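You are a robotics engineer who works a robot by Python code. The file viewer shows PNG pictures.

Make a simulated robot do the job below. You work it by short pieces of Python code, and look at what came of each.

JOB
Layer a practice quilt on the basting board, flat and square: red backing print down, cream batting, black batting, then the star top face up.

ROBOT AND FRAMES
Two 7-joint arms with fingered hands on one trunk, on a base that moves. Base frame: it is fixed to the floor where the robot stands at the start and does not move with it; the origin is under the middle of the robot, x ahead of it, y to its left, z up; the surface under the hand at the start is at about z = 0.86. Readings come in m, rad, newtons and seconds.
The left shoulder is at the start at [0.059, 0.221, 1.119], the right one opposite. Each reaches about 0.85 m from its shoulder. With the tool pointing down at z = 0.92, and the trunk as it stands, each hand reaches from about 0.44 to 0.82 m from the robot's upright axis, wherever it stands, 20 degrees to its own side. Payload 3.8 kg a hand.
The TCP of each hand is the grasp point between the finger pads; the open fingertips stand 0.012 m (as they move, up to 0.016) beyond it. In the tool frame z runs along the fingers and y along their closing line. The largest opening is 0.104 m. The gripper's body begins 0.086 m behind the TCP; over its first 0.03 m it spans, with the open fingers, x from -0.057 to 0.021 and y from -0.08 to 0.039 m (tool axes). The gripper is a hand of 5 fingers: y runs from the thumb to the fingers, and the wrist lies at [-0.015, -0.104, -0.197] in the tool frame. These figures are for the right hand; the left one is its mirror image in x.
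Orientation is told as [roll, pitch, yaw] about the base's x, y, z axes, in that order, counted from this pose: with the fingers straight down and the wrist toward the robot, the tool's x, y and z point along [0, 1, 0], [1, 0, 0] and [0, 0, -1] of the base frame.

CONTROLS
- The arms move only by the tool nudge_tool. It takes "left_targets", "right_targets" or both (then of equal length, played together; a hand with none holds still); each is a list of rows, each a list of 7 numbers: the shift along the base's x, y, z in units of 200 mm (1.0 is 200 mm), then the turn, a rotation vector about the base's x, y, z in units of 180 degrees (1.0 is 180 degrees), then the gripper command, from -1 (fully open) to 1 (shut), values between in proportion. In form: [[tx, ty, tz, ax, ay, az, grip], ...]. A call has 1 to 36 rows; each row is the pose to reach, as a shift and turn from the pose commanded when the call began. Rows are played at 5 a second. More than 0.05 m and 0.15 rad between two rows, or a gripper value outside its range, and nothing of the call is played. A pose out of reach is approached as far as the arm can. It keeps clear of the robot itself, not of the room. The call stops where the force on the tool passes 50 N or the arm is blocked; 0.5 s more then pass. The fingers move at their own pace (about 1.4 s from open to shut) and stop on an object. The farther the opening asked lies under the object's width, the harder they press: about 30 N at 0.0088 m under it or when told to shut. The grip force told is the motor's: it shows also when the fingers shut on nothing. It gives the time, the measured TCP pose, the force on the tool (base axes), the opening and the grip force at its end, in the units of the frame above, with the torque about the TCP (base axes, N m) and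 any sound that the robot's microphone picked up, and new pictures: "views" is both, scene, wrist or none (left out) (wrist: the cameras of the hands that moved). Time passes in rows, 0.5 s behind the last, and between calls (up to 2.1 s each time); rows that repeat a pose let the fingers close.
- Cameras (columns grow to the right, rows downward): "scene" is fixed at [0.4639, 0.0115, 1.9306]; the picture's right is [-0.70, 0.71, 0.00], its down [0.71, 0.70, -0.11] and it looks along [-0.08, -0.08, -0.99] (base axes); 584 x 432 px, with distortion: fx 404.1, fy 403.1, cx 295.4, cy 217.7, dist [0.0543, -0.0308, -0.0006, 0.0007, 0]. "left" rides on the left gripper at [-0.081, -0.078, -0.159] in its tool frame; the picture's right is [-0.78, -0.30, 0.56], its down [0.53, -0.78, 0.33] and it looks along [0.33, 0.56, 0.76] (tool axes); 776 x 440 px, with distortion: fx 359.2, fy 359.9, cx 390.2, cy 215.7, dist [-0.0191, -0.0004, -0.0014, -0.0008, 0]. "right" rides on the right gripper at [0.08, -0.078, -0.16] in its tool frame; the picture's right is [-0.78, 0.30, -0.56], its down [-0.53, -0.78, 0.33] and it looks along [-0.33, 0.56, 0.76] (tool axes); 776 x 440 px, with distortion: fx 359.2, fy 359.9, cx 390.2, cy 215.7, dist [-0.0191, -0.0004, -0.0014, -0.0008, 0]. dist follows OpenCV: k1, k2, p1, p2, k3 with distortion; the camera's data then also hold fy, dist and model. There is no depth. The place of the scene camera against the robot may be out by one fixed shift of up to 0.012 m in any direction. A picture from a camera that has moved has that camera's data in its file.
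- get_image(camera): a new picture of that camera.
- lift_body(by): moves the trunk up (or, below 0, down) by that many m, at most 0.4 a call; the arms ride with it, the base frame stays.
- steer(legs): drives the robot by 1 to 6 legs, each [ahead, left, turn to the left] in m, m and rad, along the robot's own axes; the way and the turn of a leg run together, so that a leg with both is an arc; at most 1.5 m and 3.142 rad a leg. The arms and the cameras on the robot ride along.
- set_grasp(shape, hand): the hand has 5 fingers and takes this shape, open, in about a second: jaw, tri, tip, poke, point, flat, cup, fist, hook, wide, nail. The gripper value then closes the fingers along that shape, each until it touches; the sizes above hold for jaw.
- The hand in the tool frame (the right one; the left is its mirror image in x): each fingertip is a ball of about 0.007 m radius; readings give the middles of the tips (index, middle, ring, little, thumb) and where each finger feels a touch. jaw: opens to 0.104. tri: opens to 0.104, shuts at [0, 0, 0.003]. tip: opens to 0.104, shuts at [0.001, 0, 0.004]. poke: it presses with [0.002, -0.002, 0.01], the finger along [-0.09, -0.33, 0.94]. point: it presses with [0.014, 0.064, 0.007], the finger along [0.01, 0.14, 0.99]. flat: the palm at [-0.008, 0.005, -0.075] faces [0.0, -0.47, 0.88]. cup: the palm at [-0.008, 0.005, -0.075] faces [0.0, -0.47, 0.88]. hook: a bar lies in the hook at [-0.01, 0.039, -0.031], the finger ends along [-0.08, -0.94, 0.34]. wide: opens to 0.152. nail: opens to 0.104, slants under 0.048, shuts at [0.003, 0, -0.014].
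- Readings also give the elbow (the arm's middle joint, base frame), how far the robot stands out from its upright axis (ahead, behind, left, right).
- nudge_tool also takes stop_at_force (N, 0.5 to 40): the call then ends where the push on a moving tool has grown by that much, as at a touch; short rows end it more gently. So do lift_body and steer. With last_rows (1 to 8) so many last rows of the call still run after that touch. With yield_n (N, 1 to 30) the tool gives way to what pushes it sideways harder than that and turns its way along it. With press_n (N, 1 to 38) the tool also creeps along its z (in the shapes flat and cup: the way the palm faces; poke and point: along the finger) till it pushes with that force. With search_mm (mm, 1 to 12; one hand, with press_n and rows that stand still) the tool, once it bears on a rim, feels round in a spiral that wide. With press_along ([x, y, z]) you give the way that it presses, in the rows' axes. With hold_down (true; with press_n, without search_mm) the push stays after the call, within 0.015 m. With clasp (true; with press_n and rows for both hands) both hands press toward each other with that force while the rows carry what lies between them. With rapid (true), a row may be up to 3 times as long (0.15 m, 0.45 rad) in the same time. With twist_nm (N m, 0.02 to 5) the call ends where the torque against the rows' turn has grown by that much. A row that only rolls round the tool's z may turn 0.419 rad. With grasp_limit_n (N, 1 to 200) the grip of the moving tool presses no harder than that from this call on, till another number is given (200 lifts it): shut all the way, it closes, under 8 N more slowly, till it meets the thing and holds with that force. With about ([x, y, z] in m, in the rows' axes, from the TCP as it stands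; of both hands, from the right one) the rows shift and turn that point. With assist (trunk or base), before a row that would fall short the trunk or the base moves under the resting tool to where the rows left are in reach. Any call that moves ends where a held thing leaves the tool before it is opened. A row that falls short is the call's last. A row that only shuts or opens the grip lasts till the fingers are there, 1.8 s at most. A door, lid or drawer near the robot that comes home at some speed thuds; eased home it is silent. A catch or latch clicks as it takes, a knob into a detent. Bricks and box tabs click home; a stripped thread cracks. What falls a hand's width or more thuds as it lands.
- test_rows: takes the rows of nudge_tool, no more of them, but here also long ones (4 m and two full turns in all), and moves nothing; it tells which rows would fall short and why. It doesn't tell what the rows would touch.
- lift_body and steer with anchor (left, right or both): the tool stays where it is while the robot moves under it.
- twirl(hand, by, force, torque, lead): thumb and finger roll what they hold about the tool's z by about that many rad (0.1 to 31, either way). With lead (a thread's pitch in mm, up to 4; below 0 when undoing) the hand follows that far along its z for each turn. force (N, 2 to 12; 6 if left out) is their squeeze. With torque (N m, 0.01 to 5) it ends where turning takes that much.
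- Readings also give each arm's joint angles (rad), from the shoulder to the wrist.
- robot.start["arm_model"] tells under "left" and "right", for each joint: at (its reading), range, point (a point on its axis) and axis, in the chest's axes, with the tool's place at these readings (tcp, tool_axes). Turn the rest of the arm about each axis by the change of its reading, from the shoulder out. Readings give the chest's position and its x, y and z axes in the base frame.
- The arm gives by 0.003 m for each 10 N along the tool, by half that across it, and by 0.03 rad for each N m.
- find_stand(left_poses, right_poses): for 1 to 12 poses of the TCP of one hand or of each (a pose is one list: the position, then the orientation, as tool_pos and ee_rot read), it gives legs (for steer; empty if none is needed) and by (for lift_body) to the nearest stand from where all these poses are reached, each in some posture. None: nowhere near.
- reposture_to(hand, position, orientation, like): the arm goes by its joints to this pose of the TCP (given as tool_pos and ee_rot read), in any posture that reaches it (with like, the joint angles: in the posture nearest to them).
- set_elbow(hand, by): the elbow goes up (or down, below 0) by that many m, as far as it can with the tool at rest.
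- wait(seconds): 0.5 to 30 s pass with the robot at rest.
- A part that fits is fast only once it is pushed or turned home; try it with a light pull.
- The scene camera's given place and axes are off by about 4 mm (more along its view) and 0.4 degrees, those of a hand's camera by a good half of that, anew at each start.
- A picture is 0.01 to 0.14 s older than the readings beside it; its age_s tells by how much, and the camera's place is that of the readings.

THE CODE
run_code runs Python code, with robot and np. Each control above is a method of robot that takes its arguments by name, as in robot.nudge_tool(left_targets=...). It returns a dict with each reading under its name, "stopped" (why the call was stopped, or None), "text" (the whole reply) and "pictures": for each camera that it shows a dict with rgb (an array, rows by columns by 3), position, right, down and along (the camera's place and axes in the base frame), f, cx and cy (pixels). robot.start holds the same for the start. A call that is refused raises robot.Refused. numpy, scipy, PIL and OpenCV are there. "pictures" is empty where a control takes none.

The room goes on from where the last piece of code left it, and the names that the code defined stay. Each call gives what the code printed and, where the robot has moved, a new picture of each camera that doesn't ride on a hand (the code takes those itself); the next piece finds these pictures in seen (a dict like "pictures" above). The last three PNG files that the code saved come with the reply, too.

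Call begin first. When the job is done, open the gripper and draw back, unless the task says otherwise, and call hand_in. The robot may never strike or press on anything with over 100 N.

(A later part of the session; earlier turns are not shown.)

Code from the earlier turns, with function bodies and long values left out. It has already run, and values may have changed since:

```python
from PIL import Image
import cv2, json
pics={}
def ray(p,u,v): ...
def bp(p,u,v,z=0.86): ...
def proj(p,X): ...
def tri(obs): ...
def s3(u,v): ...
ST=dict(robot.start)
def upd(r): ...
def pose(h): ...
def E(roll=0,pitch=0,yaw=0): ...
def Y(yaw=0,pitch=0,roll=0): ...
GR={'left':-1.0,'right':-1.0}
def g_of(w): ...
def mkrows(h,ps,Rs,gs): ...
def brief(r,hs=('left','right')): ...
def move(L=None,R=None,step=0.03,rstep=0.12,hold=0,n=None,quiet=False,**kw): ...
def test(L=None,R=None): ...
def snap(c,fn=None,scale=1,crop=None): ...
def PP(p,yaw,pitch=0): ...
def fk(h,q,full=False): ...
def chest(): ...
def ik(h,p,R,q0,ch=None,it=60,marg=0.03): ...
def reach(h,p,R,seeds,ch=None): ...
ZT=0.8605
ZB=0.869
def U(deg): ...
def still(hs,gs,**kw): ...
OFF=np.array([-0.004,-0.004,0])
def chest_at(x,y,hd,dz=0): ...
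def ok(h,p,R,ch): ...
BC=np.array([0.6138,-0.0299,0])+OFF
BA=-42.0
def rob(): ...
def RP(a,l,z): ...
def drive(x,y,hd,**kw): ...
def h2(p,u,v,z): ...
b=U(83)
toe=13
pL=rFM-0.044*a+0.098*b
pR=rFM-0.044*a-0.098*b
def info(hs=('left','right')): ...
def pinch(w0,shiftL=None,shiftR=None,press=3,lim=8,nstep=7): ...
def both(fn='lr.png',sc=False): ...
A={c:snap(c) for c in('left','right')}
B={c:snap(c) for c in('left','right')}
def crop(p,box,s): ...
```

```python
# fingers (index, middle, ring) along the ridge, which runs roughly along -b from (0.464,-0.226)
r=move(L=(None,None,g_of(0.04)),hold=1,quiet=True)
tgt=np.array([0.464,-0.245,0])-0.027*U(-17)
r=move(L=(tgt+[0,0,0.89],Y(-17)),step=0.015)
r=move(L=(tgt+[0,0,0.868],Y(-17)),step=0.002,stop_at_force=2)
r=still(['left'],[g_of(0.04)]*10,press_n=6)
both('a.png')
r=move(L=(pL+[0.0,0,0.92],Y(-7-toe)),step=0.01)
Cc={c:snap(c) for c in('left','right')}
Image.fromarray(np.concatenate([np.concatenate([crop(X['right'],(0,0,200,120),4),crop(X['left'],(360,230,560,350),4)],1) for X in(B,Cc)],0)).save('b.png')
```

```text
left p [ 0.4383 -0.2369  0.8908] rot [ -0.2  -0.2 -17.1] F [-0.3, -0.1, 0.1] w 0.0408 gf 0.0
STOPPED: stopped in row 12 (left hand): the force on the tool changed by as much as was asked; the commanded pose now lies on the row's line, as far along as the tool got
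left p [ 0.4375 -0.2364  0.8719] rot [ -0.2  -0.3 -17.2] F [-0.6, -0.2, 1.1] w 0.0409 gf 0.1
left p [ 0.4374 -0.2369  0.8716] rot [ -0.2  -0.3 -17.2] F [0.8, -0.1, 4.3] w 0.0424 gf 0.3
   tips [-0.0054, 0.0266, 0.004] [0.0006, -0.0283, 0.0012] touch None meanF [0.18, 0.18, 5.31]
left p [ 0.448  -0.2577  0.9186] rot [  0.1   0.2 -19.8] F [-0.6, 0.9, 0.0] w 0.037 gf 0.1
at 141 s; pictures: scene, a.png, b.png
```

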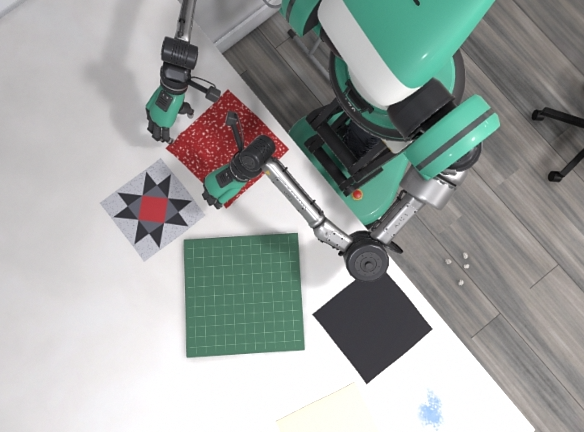

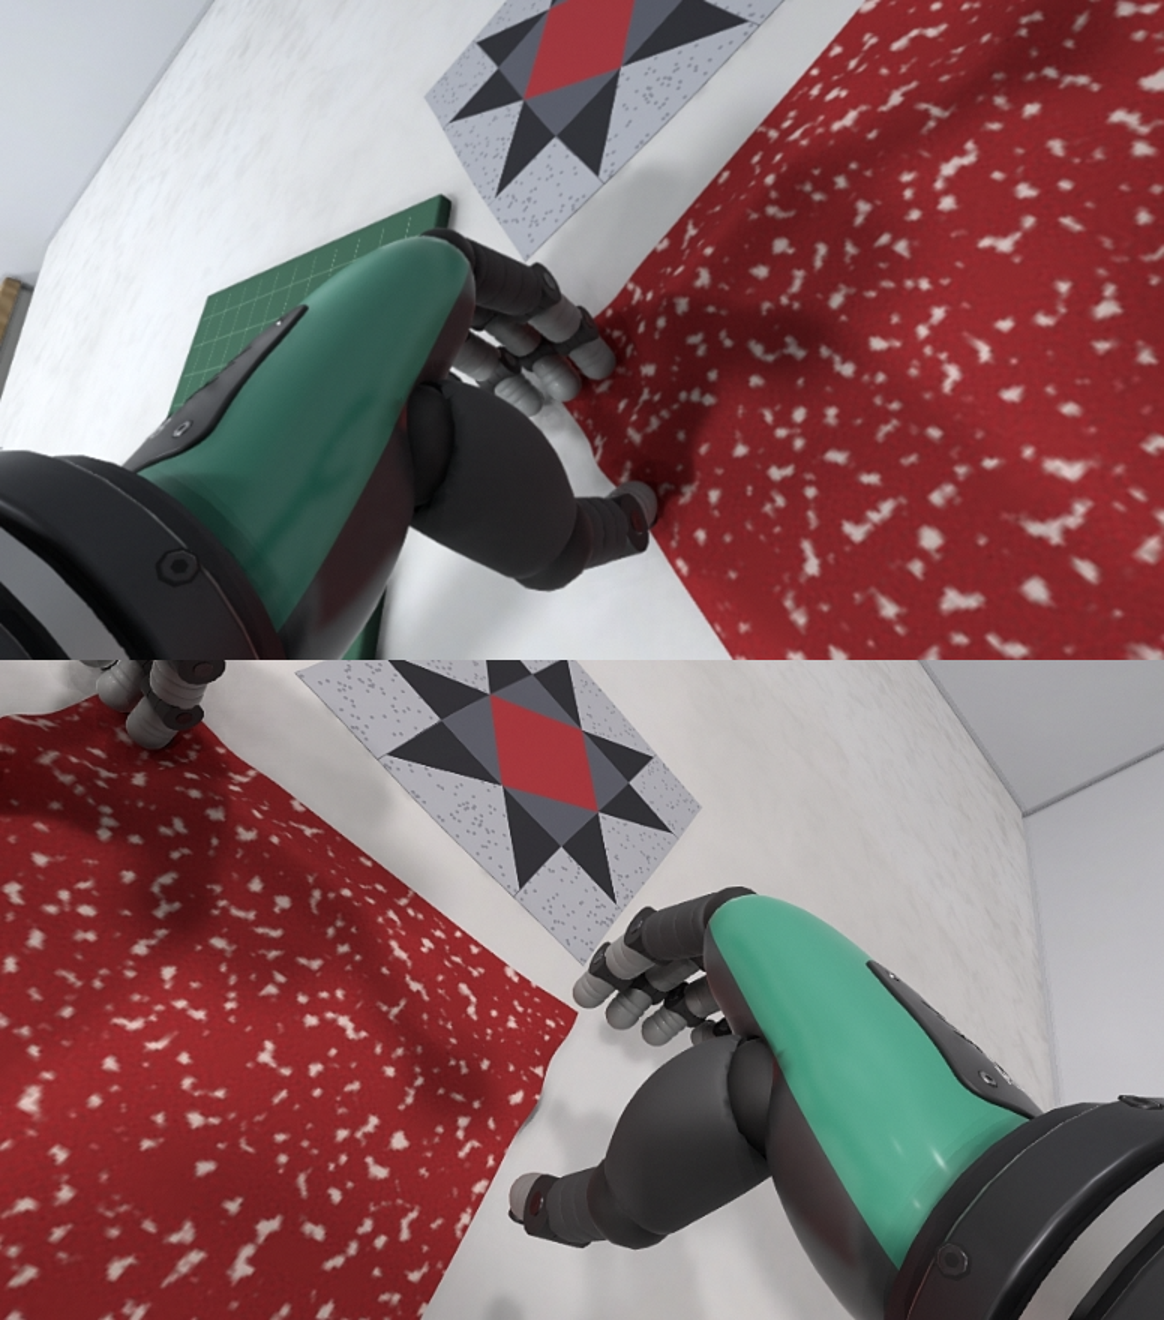

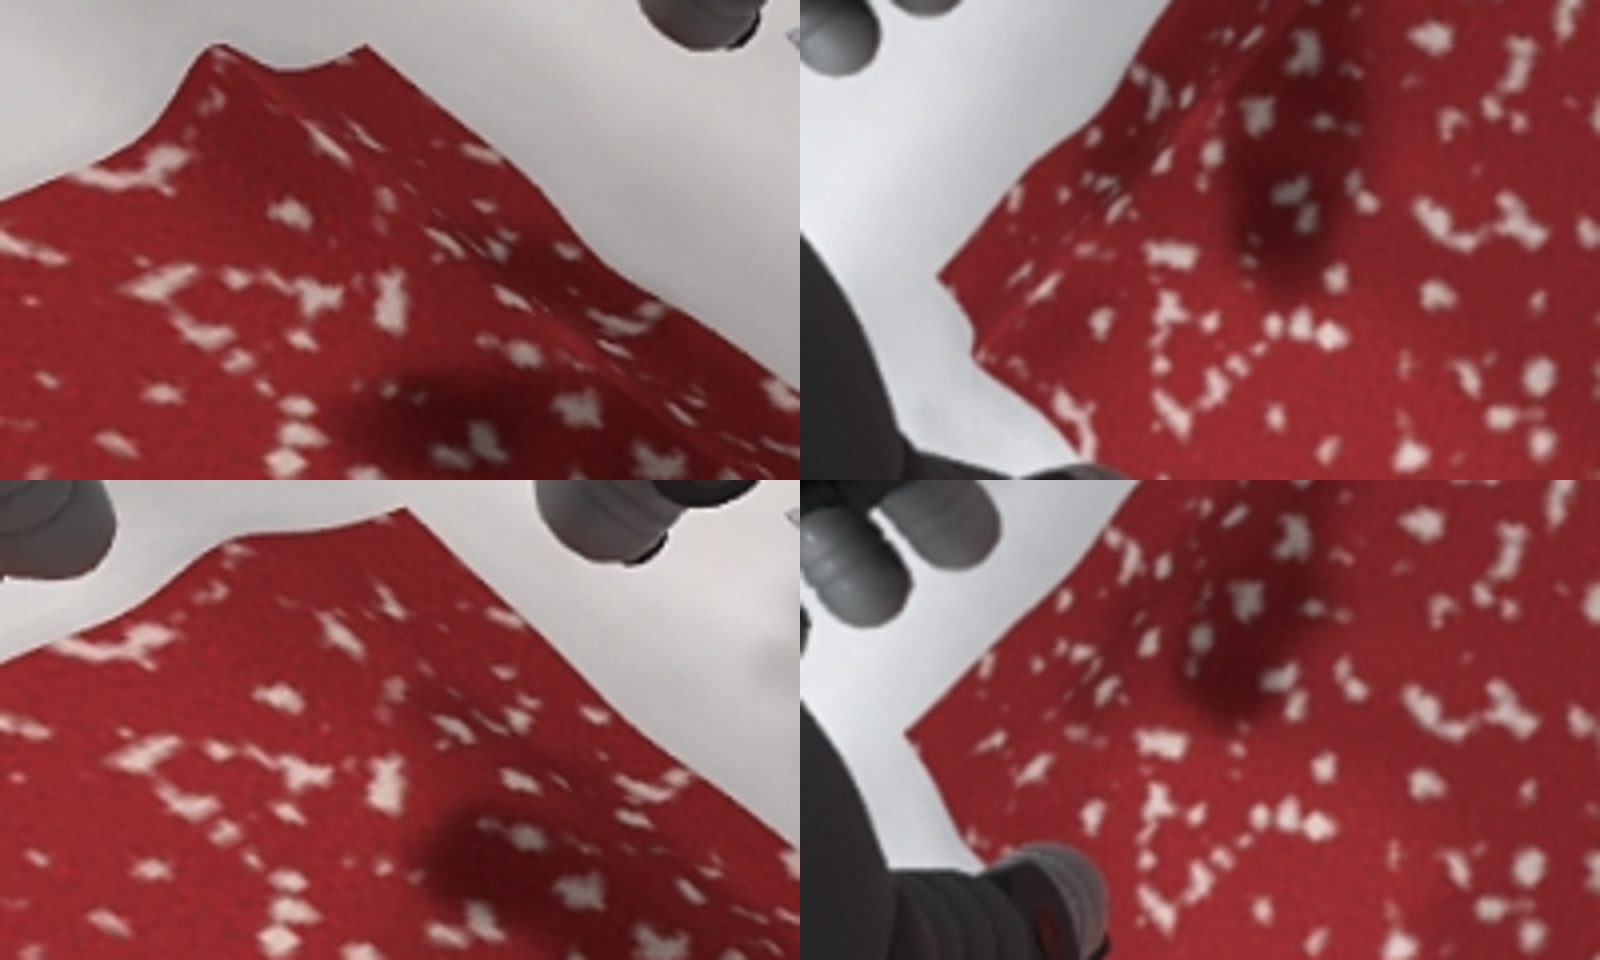

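```python
def c4(p,box,u,v,z,s=4): return bp(p,box[0]+(u+.5)/s-.5,box[1]+(v+.5)/s-.5,z)
FL=(c4(Cc['right'],(0,0),405,507-480,ZT+.001)+c4(Cc['left'],(360,230),905-800,733-480,ZT+.001))/2
FR=(bp(Cc['right'],577/1.5,(1016-660)/1.5,ZT+.001)+bp(B['left'],904/1.5,46/1.5,ZT+.001))/2
print(c4(Cc['right'],(0,0),405,507-480,ZT+.001),c4(Cc['left'],(360,230),905-800,733-480,ZT+.001),bp(Cc['right'],577/1.5,(1016-660)/1.5,ZT+.001),bp(B['left'],904/1.5,46/1.5,ZT+.001))
d=FL-FR; ang=np.degrees(np.arctan2(d[1],d[0]))-90; print(FL,FR,np.linalg.norm(d),ang)
```

```text
[ 0.4911 -0.2306  0.8615] [ 0.4834 -0.2288  0.8615] [ 0.49   -0.463   0.8615] [ 0.4887 -0.4593  0.8615]
[ 0.4873 -0.2297  0.8615] [ 0.4893 -0.4612  0.8615] 0.23145188561953414 0.5071758547030925
at 141 s; pictures: none, as the robot has not moved
```

```python
def shut(hs,press=3,lim=10,tries=4):
    for i in range(tries):
        w_prev=[ST[h+'_grip_width'] for h in hs]
        r=upd(robot.nudge_tool(**{h+'_targets':[[0]*6+[1.0]]*8 for h in hs},press_n=press,grasp_limit_n=lim))
        for h in hs: GR[h]=1.0
        print('shut',r['stopped'],[(ST[h+'_grip_width'],ST[h+'_gripper_force'],ST[h+'_tool_pos'][2]) for h in hs])
        if not r['stopped'] and all(abs(ST[h+'_grip_width']-w)<0.003 for h,w in zip(hs,w_prev)): break
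    info(hs)
an=-0.5;a=U(an);b=U(an+90);toe=12
M=(FL+FR)/2; M[2]=0
pL=M-0.049*a+0.094*b; pR=M-0.049*a-0.094*b
r=move(L=(pL+[0,0,0.89],Y(an-toe),g_of(0.068)),R=(pR+[0,0,0.89],Y(an+toe),g_of(0.068)),step=0.015,hold=2)
r=move(L=(pL+[0,0,0.875],Y(an-toe)),R=(pR+[0,0,0.875],Y(an+toe)),step=0.005)
still(['left','right'],[g_of(0.068)]*10,press_n=3.5,grasp_limit_n=10)
both('a.png')
shut(['left','right'],press=3.5,lim=10)
both('b.png',True)
```

```text
left p [ 0.4423 -0.2529  0.8909] rot [  0.2   0.1 -12.5] F [0.3, 0.1, -0.4] w 0.0698 gf 0.1
right p [ 0.4377 -0.4386  0.8895] rot [ 0.2 -0.3 11.6] F [0.1, -0.5, -0.3] w 0.068 gf 0.0
left p [ 0.4382 -0.2501  0.8736] rot [ -0.1  -0.1 -12.7] F [-0.8, 0.4, 0.1] w 0.0698 gf 0.1
right p [ 0.4395 -0.4397  0.8753] rot [ 0.   0.1 11.6] F [-0.1, 0.1, 0.0] w 0.068 gf 0.1
left p [ 0.438  -0.249   0.8733] rot [ -0.1  -0.1 -12.7] F [0.5, -0.5, 3.0] w 0.0525 gf 0.3
right p [ 0.4404 -0.4394  0.8717] rot [-0.1 -0.2 11.6] F [-0.1, -0.4, 3.8] w 0.0676 gf 0.0
   tips [-0.006, 0.0334, 0.0036] [-0.0002, -0.0361, 0.0026] touch None meanF [-0.24, 0.05, 2.93]
   tips [0.006, 0.0409, 0.0042] [-0.0001, -0.0416, 0.0033] touch None meanF [-0.16, -0.14, 2.71]
shut None [(0.0128, 9.9, 0.8706), (0.0117, 0.0, 0.8719)]
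shut None [(0.0042, 9.9, 0.8739), (0.0, 10.2, 0.8759)]
shut None [(0.0042, 9.9, 0.8739), (0.0, 9.9, 0.8759)]
left w 0.0042 gf 9.9 idx [-0.0069, 0.0085, 0.0035] mid [0.0111, 0.008, 0.0037] th [-0.0016, -0.0066, 0.0013] elb [0.3304, 0.1079, 0.994]
right w 0.0 gf 9.9 idx [0.0053, 0.0038, 0.0052] mid [-0.0108, 0.0053, 0.0042] th [-0.0005, -0.0104, 0.0043] elb [0.0605, -0.6547, 1.0654]
at 152 s; pictures: scene, a.png, b.png, s.png
```

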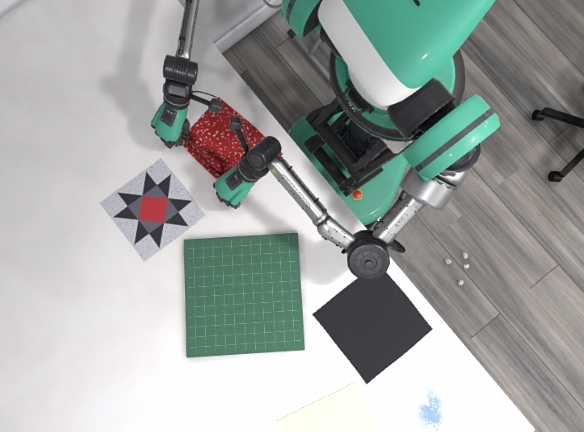

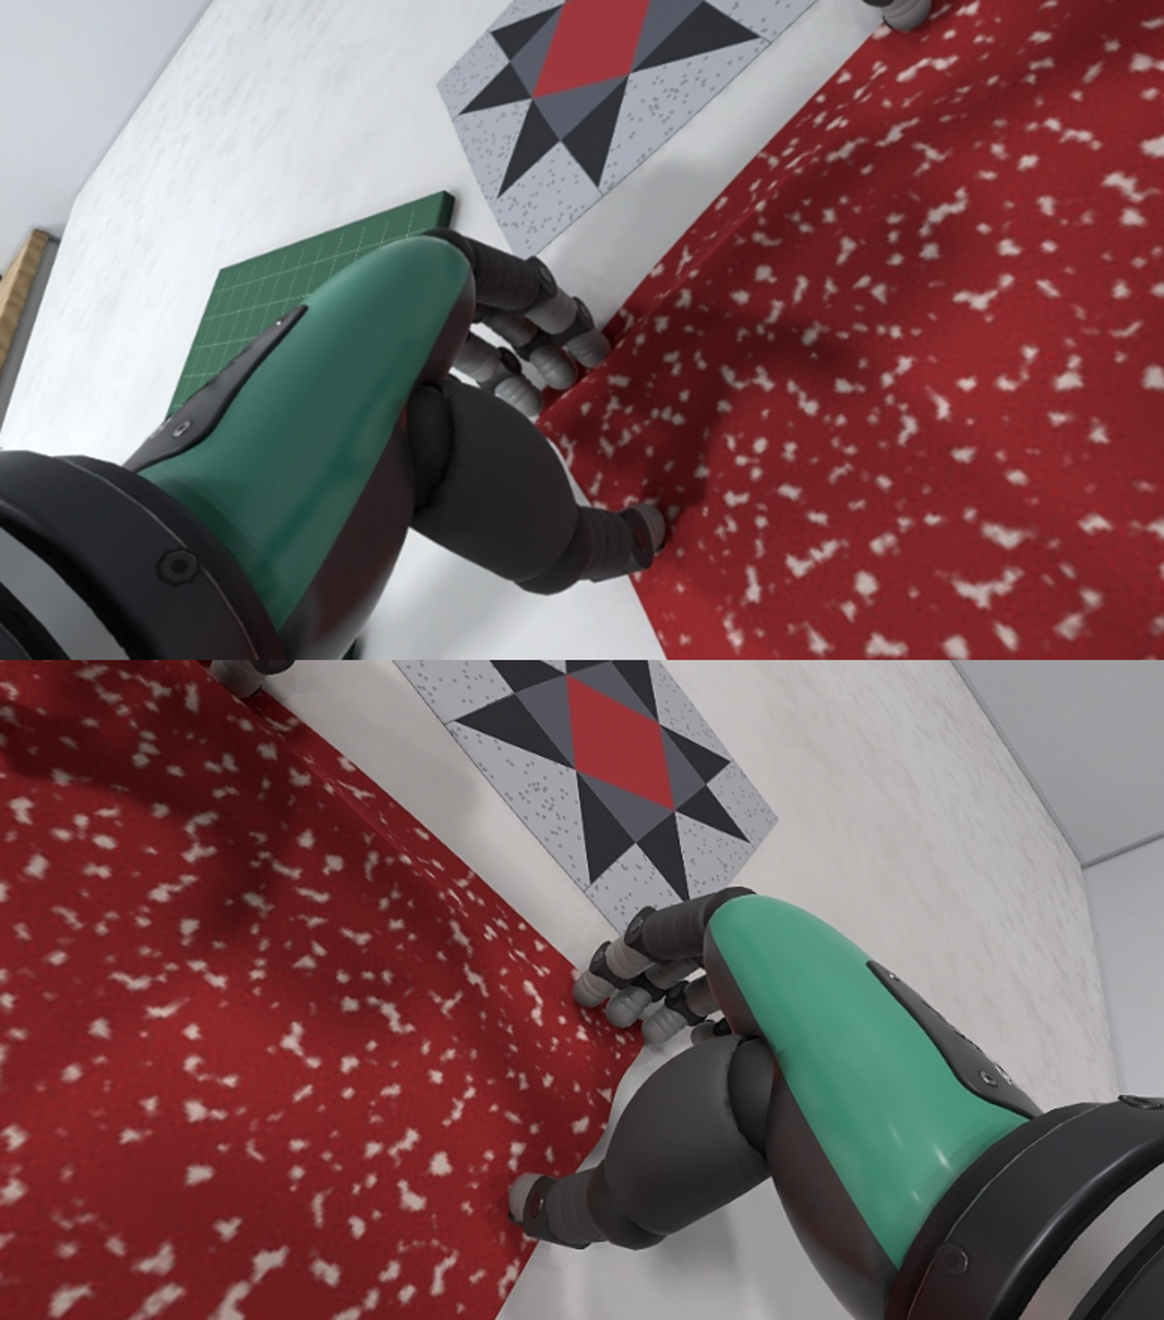

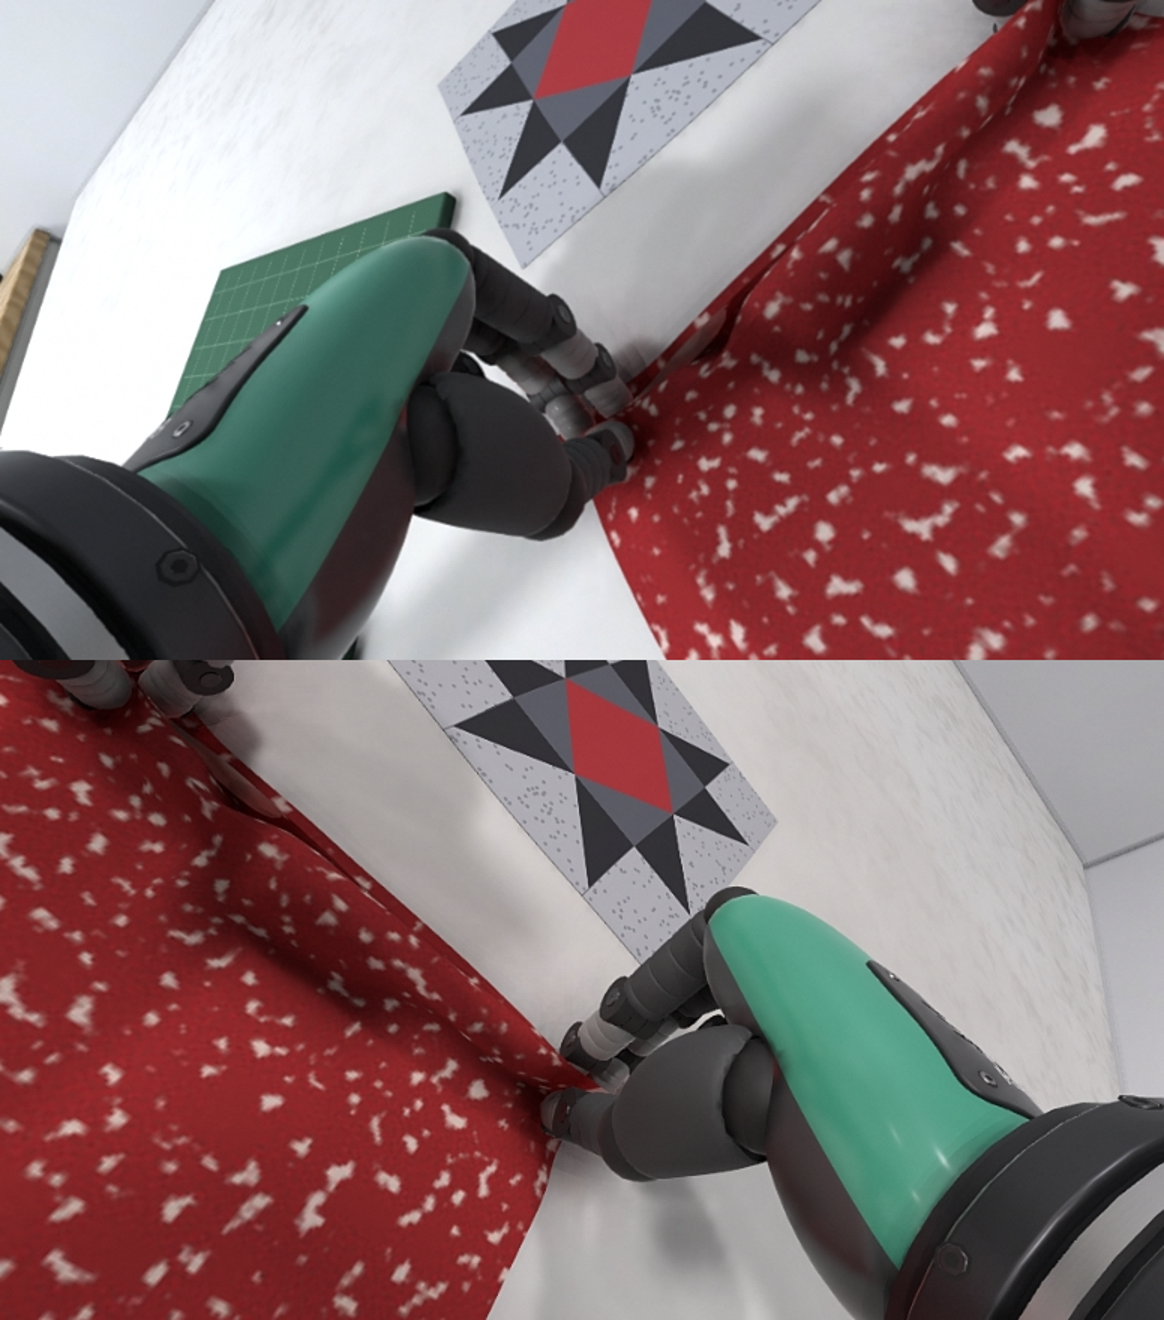

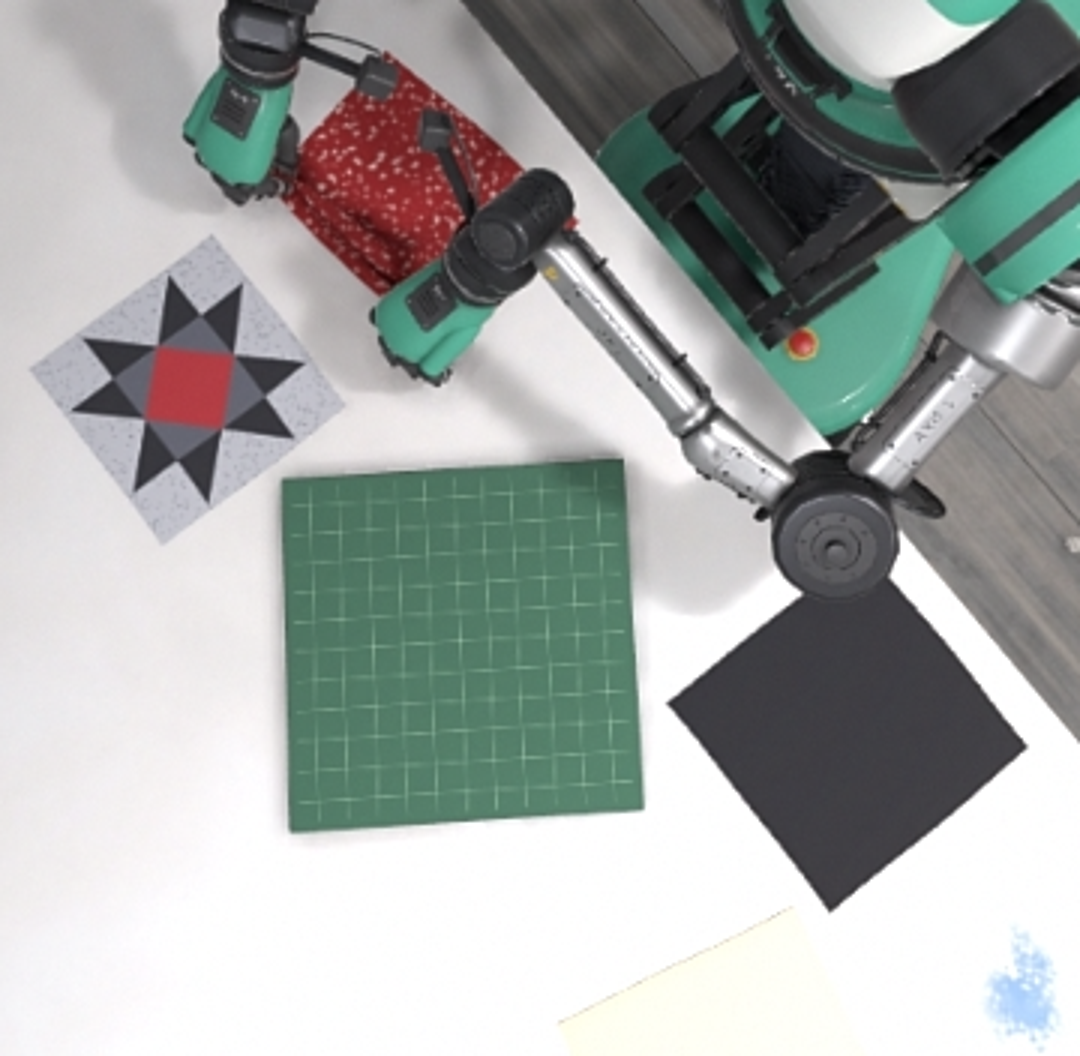

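```python
BAR={}
def setbar(yaw,half=None):
    pl,Rl=pose('left');pr,Rr=pose('right')
    c=(pl+pr)/2; Rb=Y(yaw)
    BAR.update(c=c,yaw=yaw,pitch=0.0,half=np.linalg.norm((pl-pr)[:2])/2 if half is None else half,Rl=Rb.inv()*Rl,Rr=Rb.inv()*Rr)
    print(BAR['c'],BAR['half'],np.degrees(np.arctan2(*(pl-pr)[1::-1]))-90)
def barposes(c,yaw,pitch,half):
    Rb=Y(yaw)*Y(0,pitch); d=U(yaw+90)*half
    return (np.array(c)+d,Rb*BAR['Rl']),(np.array(c)-d,Rb*BAR['Rr'])
def barpath(wps,step=0.015,rstep=5,dry=False,hold=0,g=None,**kw):
    """wps: list of dicts with any of c,yaw,pitch,half"""
    cur={k:BAR[k] for k in('c','yaw','pitch','half')}; seq=[]
    for w in wps:
        nx=dict(cur);nx.update(w);nx['c']=np.array(nx['c'],float)
        n=max(1,int(np.ceil(np.linalg.norm(nx['c']-cur['c'])/step)),int(np.ceil(abs(nx['yaw']-cur['yaw'])/rstep)),int(np.ceil(abs(nx['pitch']-cur['pitch'])/rstep)))
        for i in range(1,n+1): seq.append({k:cur[k]+(nx[k]-cur[k])*i/n for k in cur})
        cur=nx
    seq+=[seq[-1]]*hold
    assert len(seq)<=36,len(seq)
    P=[barposes(**s) for s in seq]
    a_={h+'_targets':mkrows(h,[p[i][0] for p in P],[p[i][1] for p in P],[GR[h] if g is None else g]*len(P)) for i,h in enumerate(('left','right'))}
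    if dry: print(robot.test_rows(**a_)['text'].split('\nleft fingertips')[0]); return
    r=upd(robot.nudge_tool(**a_,**kw)); brief(r); print('elbows',ST['left_elbow'],ST['right_elbow'])
    if r['stopped']:
        pl,_=pose('left');pr,_=pose('right'); c=(pl+pr)/2
        cur=dict(min(seq,key=lambda s:np.linalg.norm(s['c']-c))); 
    BAR.update(cur); return r
setbar(0.0); BAR['half']-=0.0015
barpath([dict(c=BAR['c']+[-0.005,0,0.05])],step=0.006); info()
both('b.png',True)
```

```text
[ 0.4395 -0.3446  0.8749] 0.09485021085901708 0.12081327274192688
left p [ 0.4339 -0.2518  0.9231] rot [  0.1  -0.3 -12.5] F [-0.1, -0.7, 0.2] w 0.0041 gf 10.3
right p [ 0.434  -0.4373  0.9209] rot [ 0.1  0.1 11.6] F [0.5, 0.8, 0.4] w 0.0 gf 9.9
elbows [0.3377, 0.0973, 1.0116] [0.0611, -0.6521, 1.0739]
left w 0.0041 gf 10.3 idx [-0.0069, 0.0085, 0.0035] mid [0.0111, 0.008, 0.0037] th [-0.0016, -0.0066, 0.0013] elb [0.3377, 0.0973, 1.0116]
right w 0.0 gf 9.9 idx [0.007, 0.0036, 0.0048] mid [-0.0112, 0.0078, 0.0049] th [0.0003, -0.011, 0.0041] elb [0.0611, -0.6521, 1.0739]
at 154 s; pictures: scene, b.png, s.png
```

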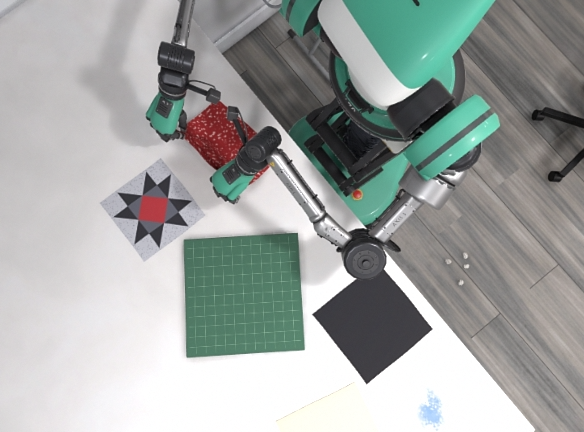

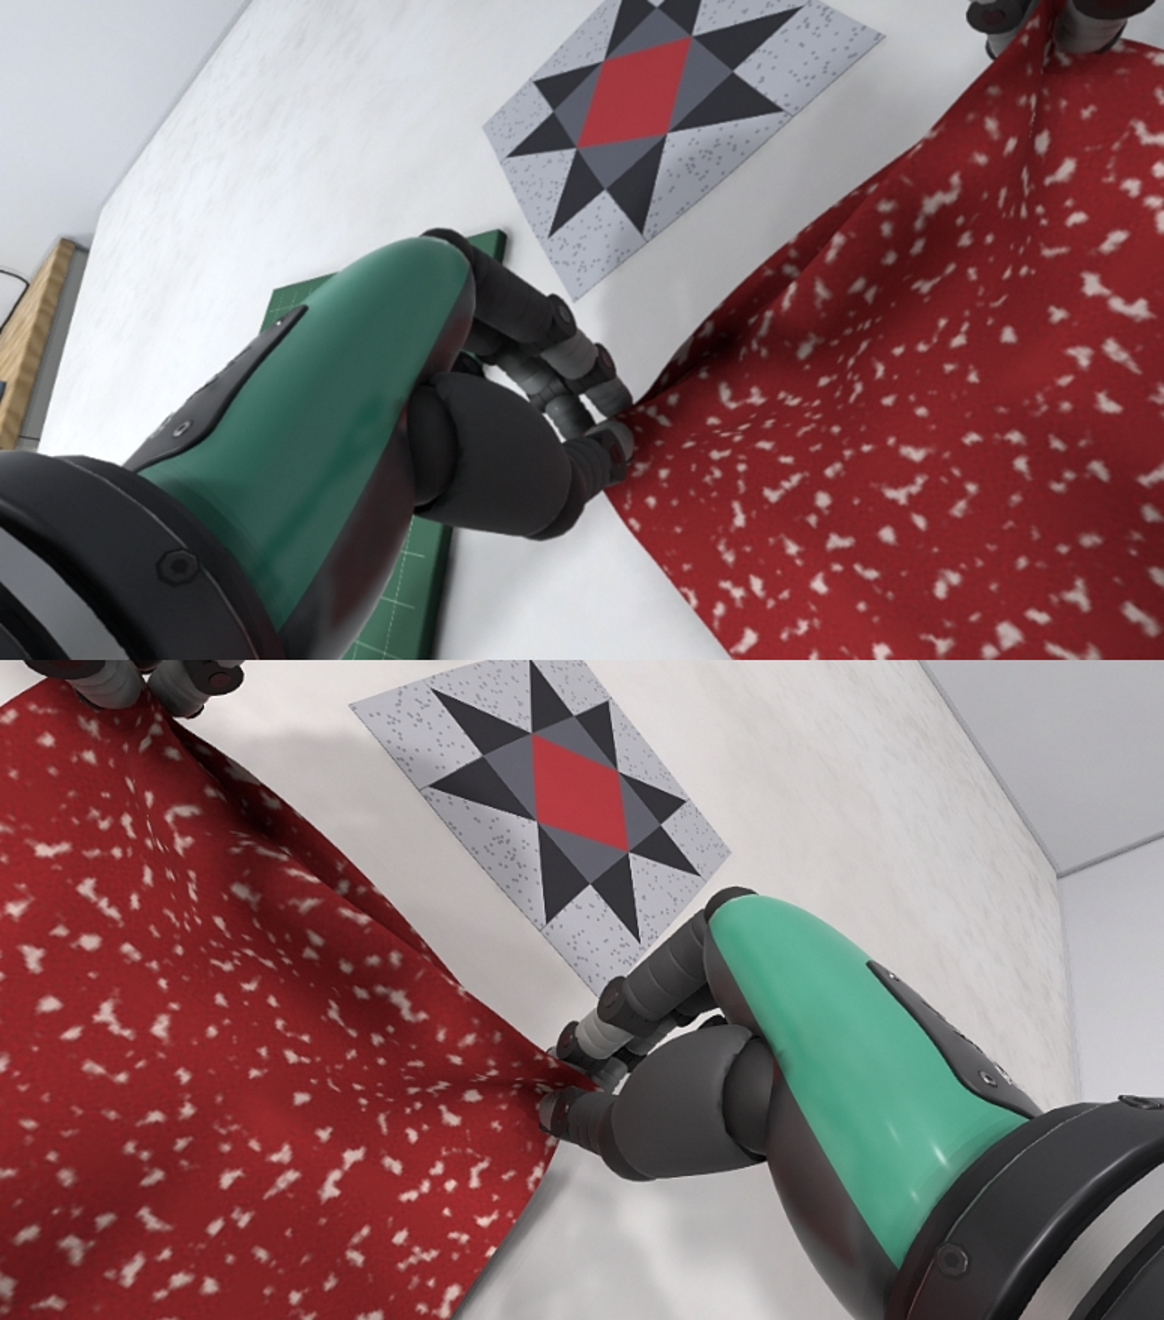

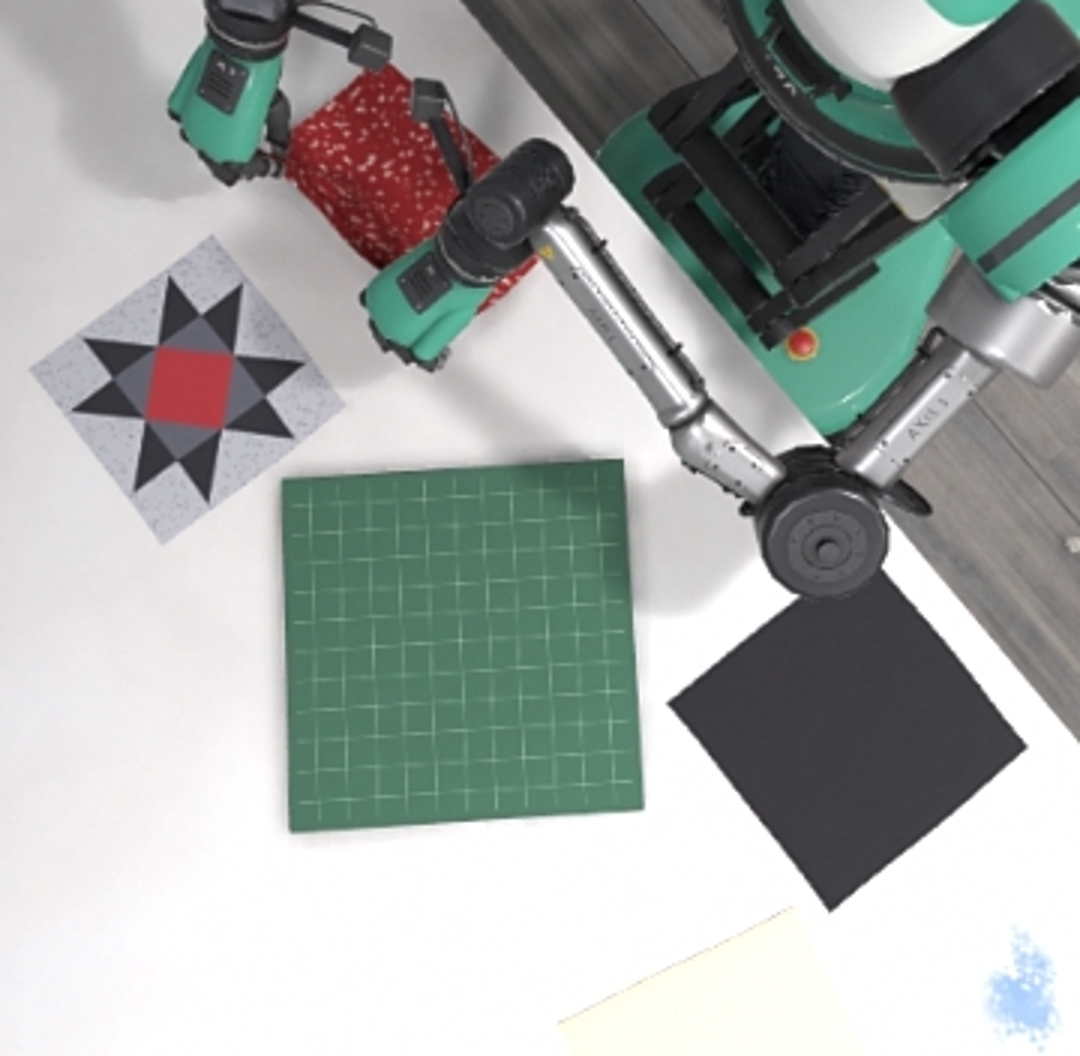

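```python
W=[dict(c=[0.44,-0.335,1.03],pitch=-10),dict(c=[0.47,-0.32,1.12],pitch=-25,yaw=-7)]
barpath(W,dry=True)
barpath(W,step=0.012); info()
both('b.png',True)
```

```text
every row is in reach
left p [ 0.4811 -0.2251  1.1197] rot [  5.6 -24.2 -20.7] F [0.9, 0.2, -0.1] w 0.0041 gf 10.1
right p [ 0.4607 -0.4117  1.1204] rot [ -5.3 -24.2   5.4] F [-0.4, -0.8, -0.4] w 0.0 gf 10.1
elbows [0.3536, 0.1309, 1.1256] [0.1036, -0.6471, 1.0941]
left w 0.0041 gf 10.1 idx [-0.0069, 0.0085, 0.0035] mid [0.0111, 0.008, 0.0037] th [-0.0016, -0.0066, 0.0013] elb [0.3536, 0.1309, 1.1256]
right w 0.0 gf 10.1 idx [0.007, 0.0036, 0.0048] mid [-0.0112, 0.0078, 0.0049] th [-0.0003, -0.0092, 0.0037] elb [0.1036, -0.6471, 1.0941]
at 158 s; pictures: scene, b.png, s.png
```

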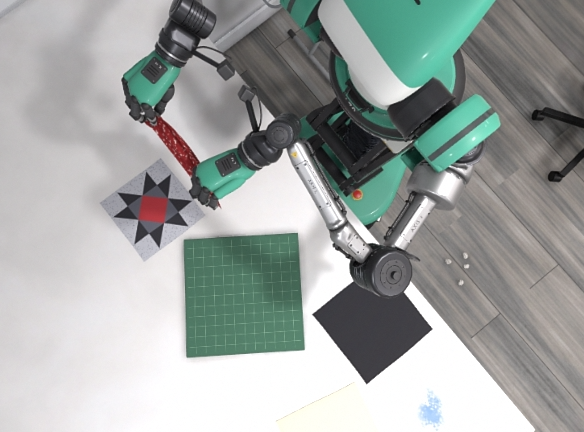

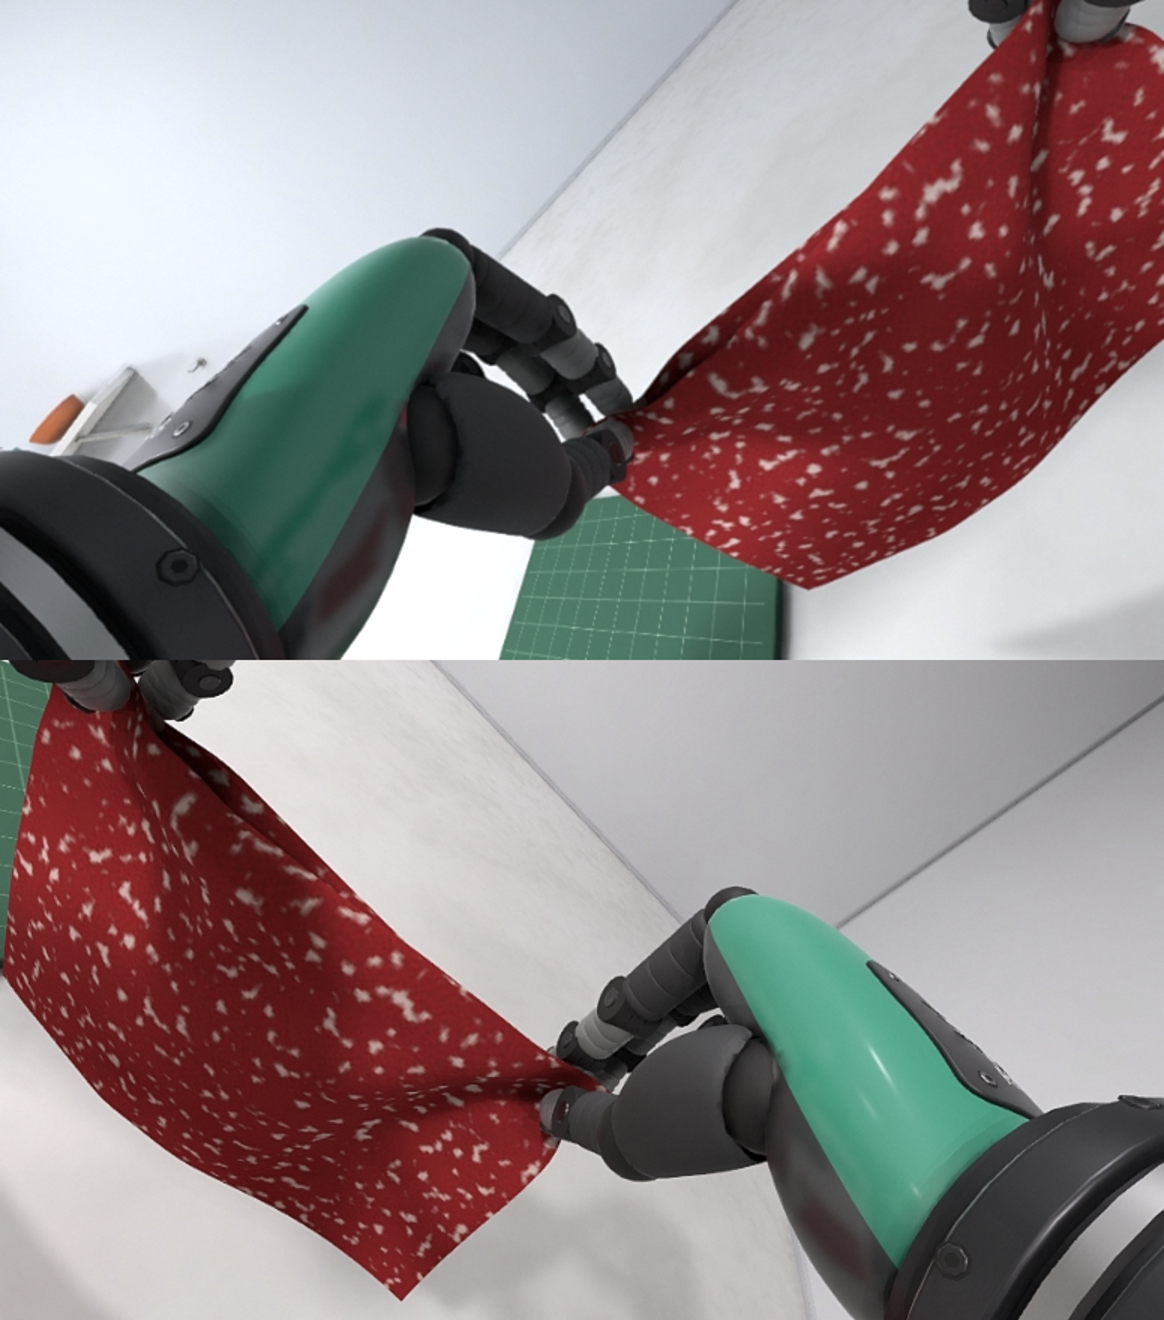

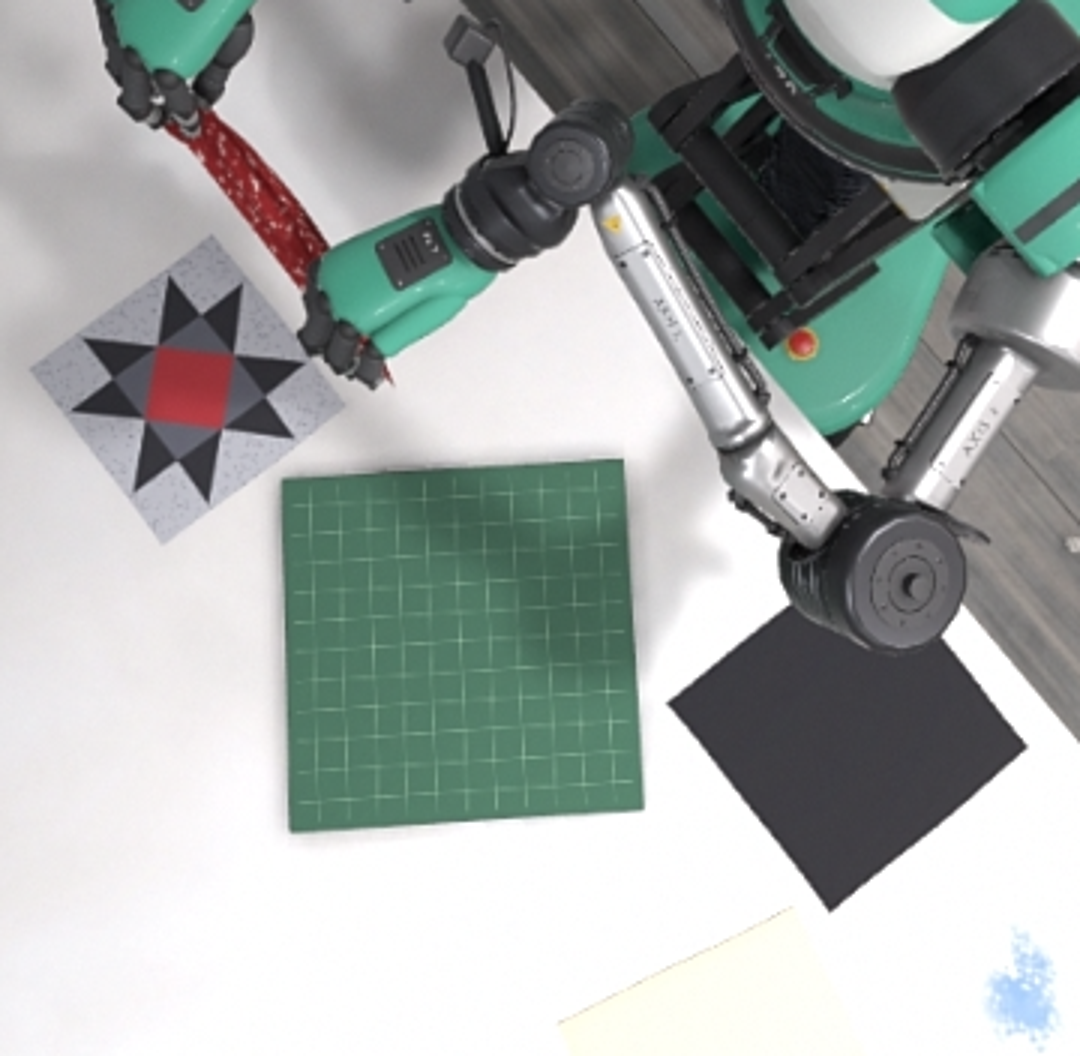

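```python
def rebar():
    pl,Rl=pose('left');pr,Rr=pose('right')
    BAR['c']=(pl+pr)/2
    Rb=Rl*BAR['Rl'].inv(); Rb2=Rr*BAR['Rr'].inv()
    e1=Rb.as_euler('xyz',degrees=True);e2=Rb2.as_euler('xyz',degrees=True)
    BAR['yaw']=(e1[2]+e2[2])/2; print('bar',BAR['c'],BAR['yaw'],e1,e2,np.linalg.norm(pl-pr)/2)
for st in [(-0.005,0.05,-15),(-0.005,0.1,-15),(-0.01,0.0,-15)]:
    ch=chest_at(*st); out=[]
    for (s,z,pt) in [(0.13,1.10,-25),(0.12,1.06,-25),(0.05,1.0,-25),(-0.10,0.89,-25),(-0.10,0.89,0)]:
        P=barposes(BC+s*U(BA)+[0,0,z],BA,pt,BAR['half']); o=[]
        for h,pp in zip(('left','right'),P):
            e,q=ok(h,pp[0],pp[1],ch); o.append('%.3f/%.1f'%(e,q[3]))
        out.append(' '.join(o))
    print(st,' | '.join(out))
drive(-0.005,0.05,-15); rebar(); info()
```

```text
(-0.005, 0.05, -15) 0.000/0.9 0.000/1.4 | 0.000/1.0 0.000/1.5 | 0.000/1.5 0.000/1.7 | 0.000/2.0 0.000/1.9 | 0.000/1.8 0.000/1.9
(-0.005, 0.1, -15) 0.000/0.7 0.000/1.4 | 0.000/0.9 0.000/1.5 | 0.000/1.4 0.000/1.8 | 0.000/2.0 0.000/2.0 | 0.000/1.7 0.000/1.9
(-0.01, 0.0, -15) 0.000/1.0 0.000/1.3 | 0.000/1.1 0.000/1.4 | 0.000/1.5 0.000/1.6 | 0.000/1.9 0.000/1.8 | 0.000/1.8 0.000/1.7
robot (array([-0.0032,  0.047 ,  0.    ]), np.float64(-14.954198452914486)) None
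bar [ 0.4567 -0.1961  1.1196] -15.162787827723147 [ -0.128  -24.5471 -14.9739] [  0.0321 -24.8248 -15.3517] 0.09434745624551834
left w 0.0041 gf 9.9 idx [-0.0069, 0.0085, 0.0035] mid [0.0111, 0.008, 0.0037] th [-0.0016, -0.0066, 0.0013] elb [0.4059, 0.2705, 1.1253]
right w 0.0 gf 10.3 idx [0.007, 0.0036, 0.0048] mid [-0.0112, 0.0078, 0.0049] th [-0.0003, -0.0092, 0.0037] elb [0.0473, -0.4683, 1.0923]
at 161 s; pictures: scene
```

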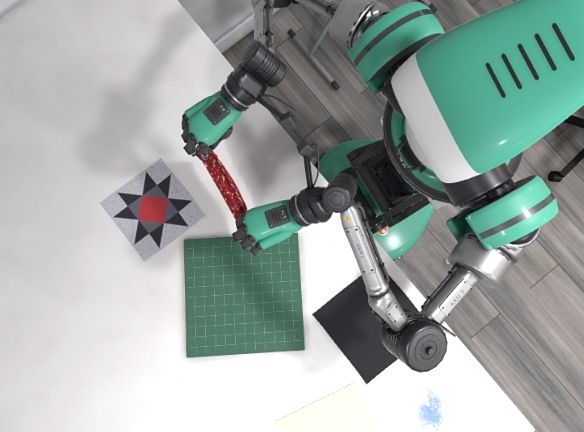

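```python
from scipy.ndimage import map_coordinates
Sb=pics['scene']  # last clean picture of the board
def rect(p,z,ctr,ang,half=0.18,res=0.0005,off=None):
    """top-down view; up = direction ang, left = ang+90"""
    n=int(round(2*half/res)); g=(np.arange(n)-(n-1)/2)*res
    Sg,Tg=np.meshgrid(-g,-g,indexing='ij')
    X=np.array(ctr)[None,None,:]*[1,1,0]+Sg[...,None]*U(ang)+Tg[...,None]*U(ang+90)+[0,0,z]
    if off is not None: X=X-off
    uv=proj(p,X.reshape(-1,3)).reshape(n,n,2).astype(np.float32)
    return cv2.remap(p['rgb'],uv[...,0],uv[...,1],cv2.INTER_CUBIC)
def edge_fit(p,z,ctr,ang,size,off=None,search=0.008,span=0.8,chan=None,which=(0,1,2,3),verbose=True):
    """fit the 4 edges of a square: returns (offset, tilt) per edge; 0 far,1 left,2 near,3 right"""
    out={}
    img=p['rgb'].astype(float)
    for k in which:
        nrm=U(ang+90*k); tan=U(ang+90*k+90)
        ts=np.linspace(-1,1,41)*size/2*span; ds=np.arange(-search,search+1e-9,0.00025)
        X=np.array(ctr)*[1,1,0]+[0,0,z]+(size/2+ds)[None,:,None]*nrm+ts[:,None,None]*tan
        if off is not None: X=X-off
        uv=proj(p,X.reshape(-1,3))
        V=np.stack([map_coordinates(img[...,c],[uv[:,1],uv[:,0]],order=3,mode='nearest').reshape(len(ts),len(ds)) for c in range(3)],-1)
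        G=np.gradient(V,axis=1); G=np.linalg.norm(G,axis=-1) if chan is None else G@np.array(chan,float)
        pos=[]
        for row in G:
            i=row.argmax(); lo=max(0,i-6);hi=min(len(ds),i+7); w=np.clip(row[lo:hi]-0.5*row[i],0,None); pos.append((w*ds[lo:hi]).sum()/max(w.sum(),1e-9))
        pos=np.array(pos); m=np.abs(pos-np.median(pos))<0.006
        for _ in range(4):
            cf=np.polyfit(ts[m],pos[m],1); rs=pos-np.polyval(cf,ts); m=np.abs(rs)<max(0.0008,2*np.std(rs[m]))
        out[k]=(size/2+cf[1],-np.degrees(cf[0]),np.std(rs[m]),m.sum())
        if verbose: print(['far','left','near','right'][k],'dist %.4f tilt %.2f sd %.4f n %d'%out[k])
    if len(out)==4 and verbose: print(' centre s %.4f t %.4f  size %.4f x %.4f  angle %.2f'%((out[0][0]-out[2][0])/2,(out[1][0]-out[3][0])/2,out[0][0]+out[2][0],out[1][0]+out[3][0],np.mean([o[1] for o in out.values()])))
    return out
o=edge_fit(Sb,ZB,BC,BA,0.30,off=OFF)
BC=BC+(o[0][0]-o[2][0])/2*U(BA)+(o[1][0]-o[3][0])/2*U(BA+90); BA=BA+np.mean([x[1] for x in o.values()]); print(BC,BA)
def BP(s,t,z): return BC+s*U(BA)+t*U(BA+90)+[0,0,z]
def toB(X): d=np.array(X)-BC; return np.array([d@U(BA),d@U(BA+90),d[2]])
W=[dict(c=BP(0.125,0,1.12),yaw=BA)]
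barpath(W,dry=True); barpath(W,step=0.012,rstep=2); r=upd(robot.wait(seconds=1.5))
both('b.png',True)
```

```text
far dist 0.1503 tilt 0.27 sd 0.0004 n 41
left dist 0.1486 tilt 0.28 sd 0.0003 n 41
near dist 0.1494 tilt 0.17 sd 0.0004 n 41
right dist 0.1511 tilt 0.14 sd 0.0004 n 37
 centre s 0.0004 t -0.0012  size 0.2997 x 0.2997  angle 0.21
[ 0.6093 -0.0351  0.    ] -41.785017038972285
every row is in reach
left p [ 0.7644 -0.0484  1.1197] rot [  6.1 -25.1 -55.6] F [0.6, -0.1, 0.2] w 0.0041 gf 10.2
right p [ 0.64   -0.1886  1.1199] rot [ -5.4 -24.5 -29. ] F [1.2, 0.4, 0.1] w 0.0 gf 10.9
elbows [0.4022, 0.2542, 1.1247] [0.2696, -0.2986, 1.1209]
at 169 s; pictures: scene, b.png, s.png
```

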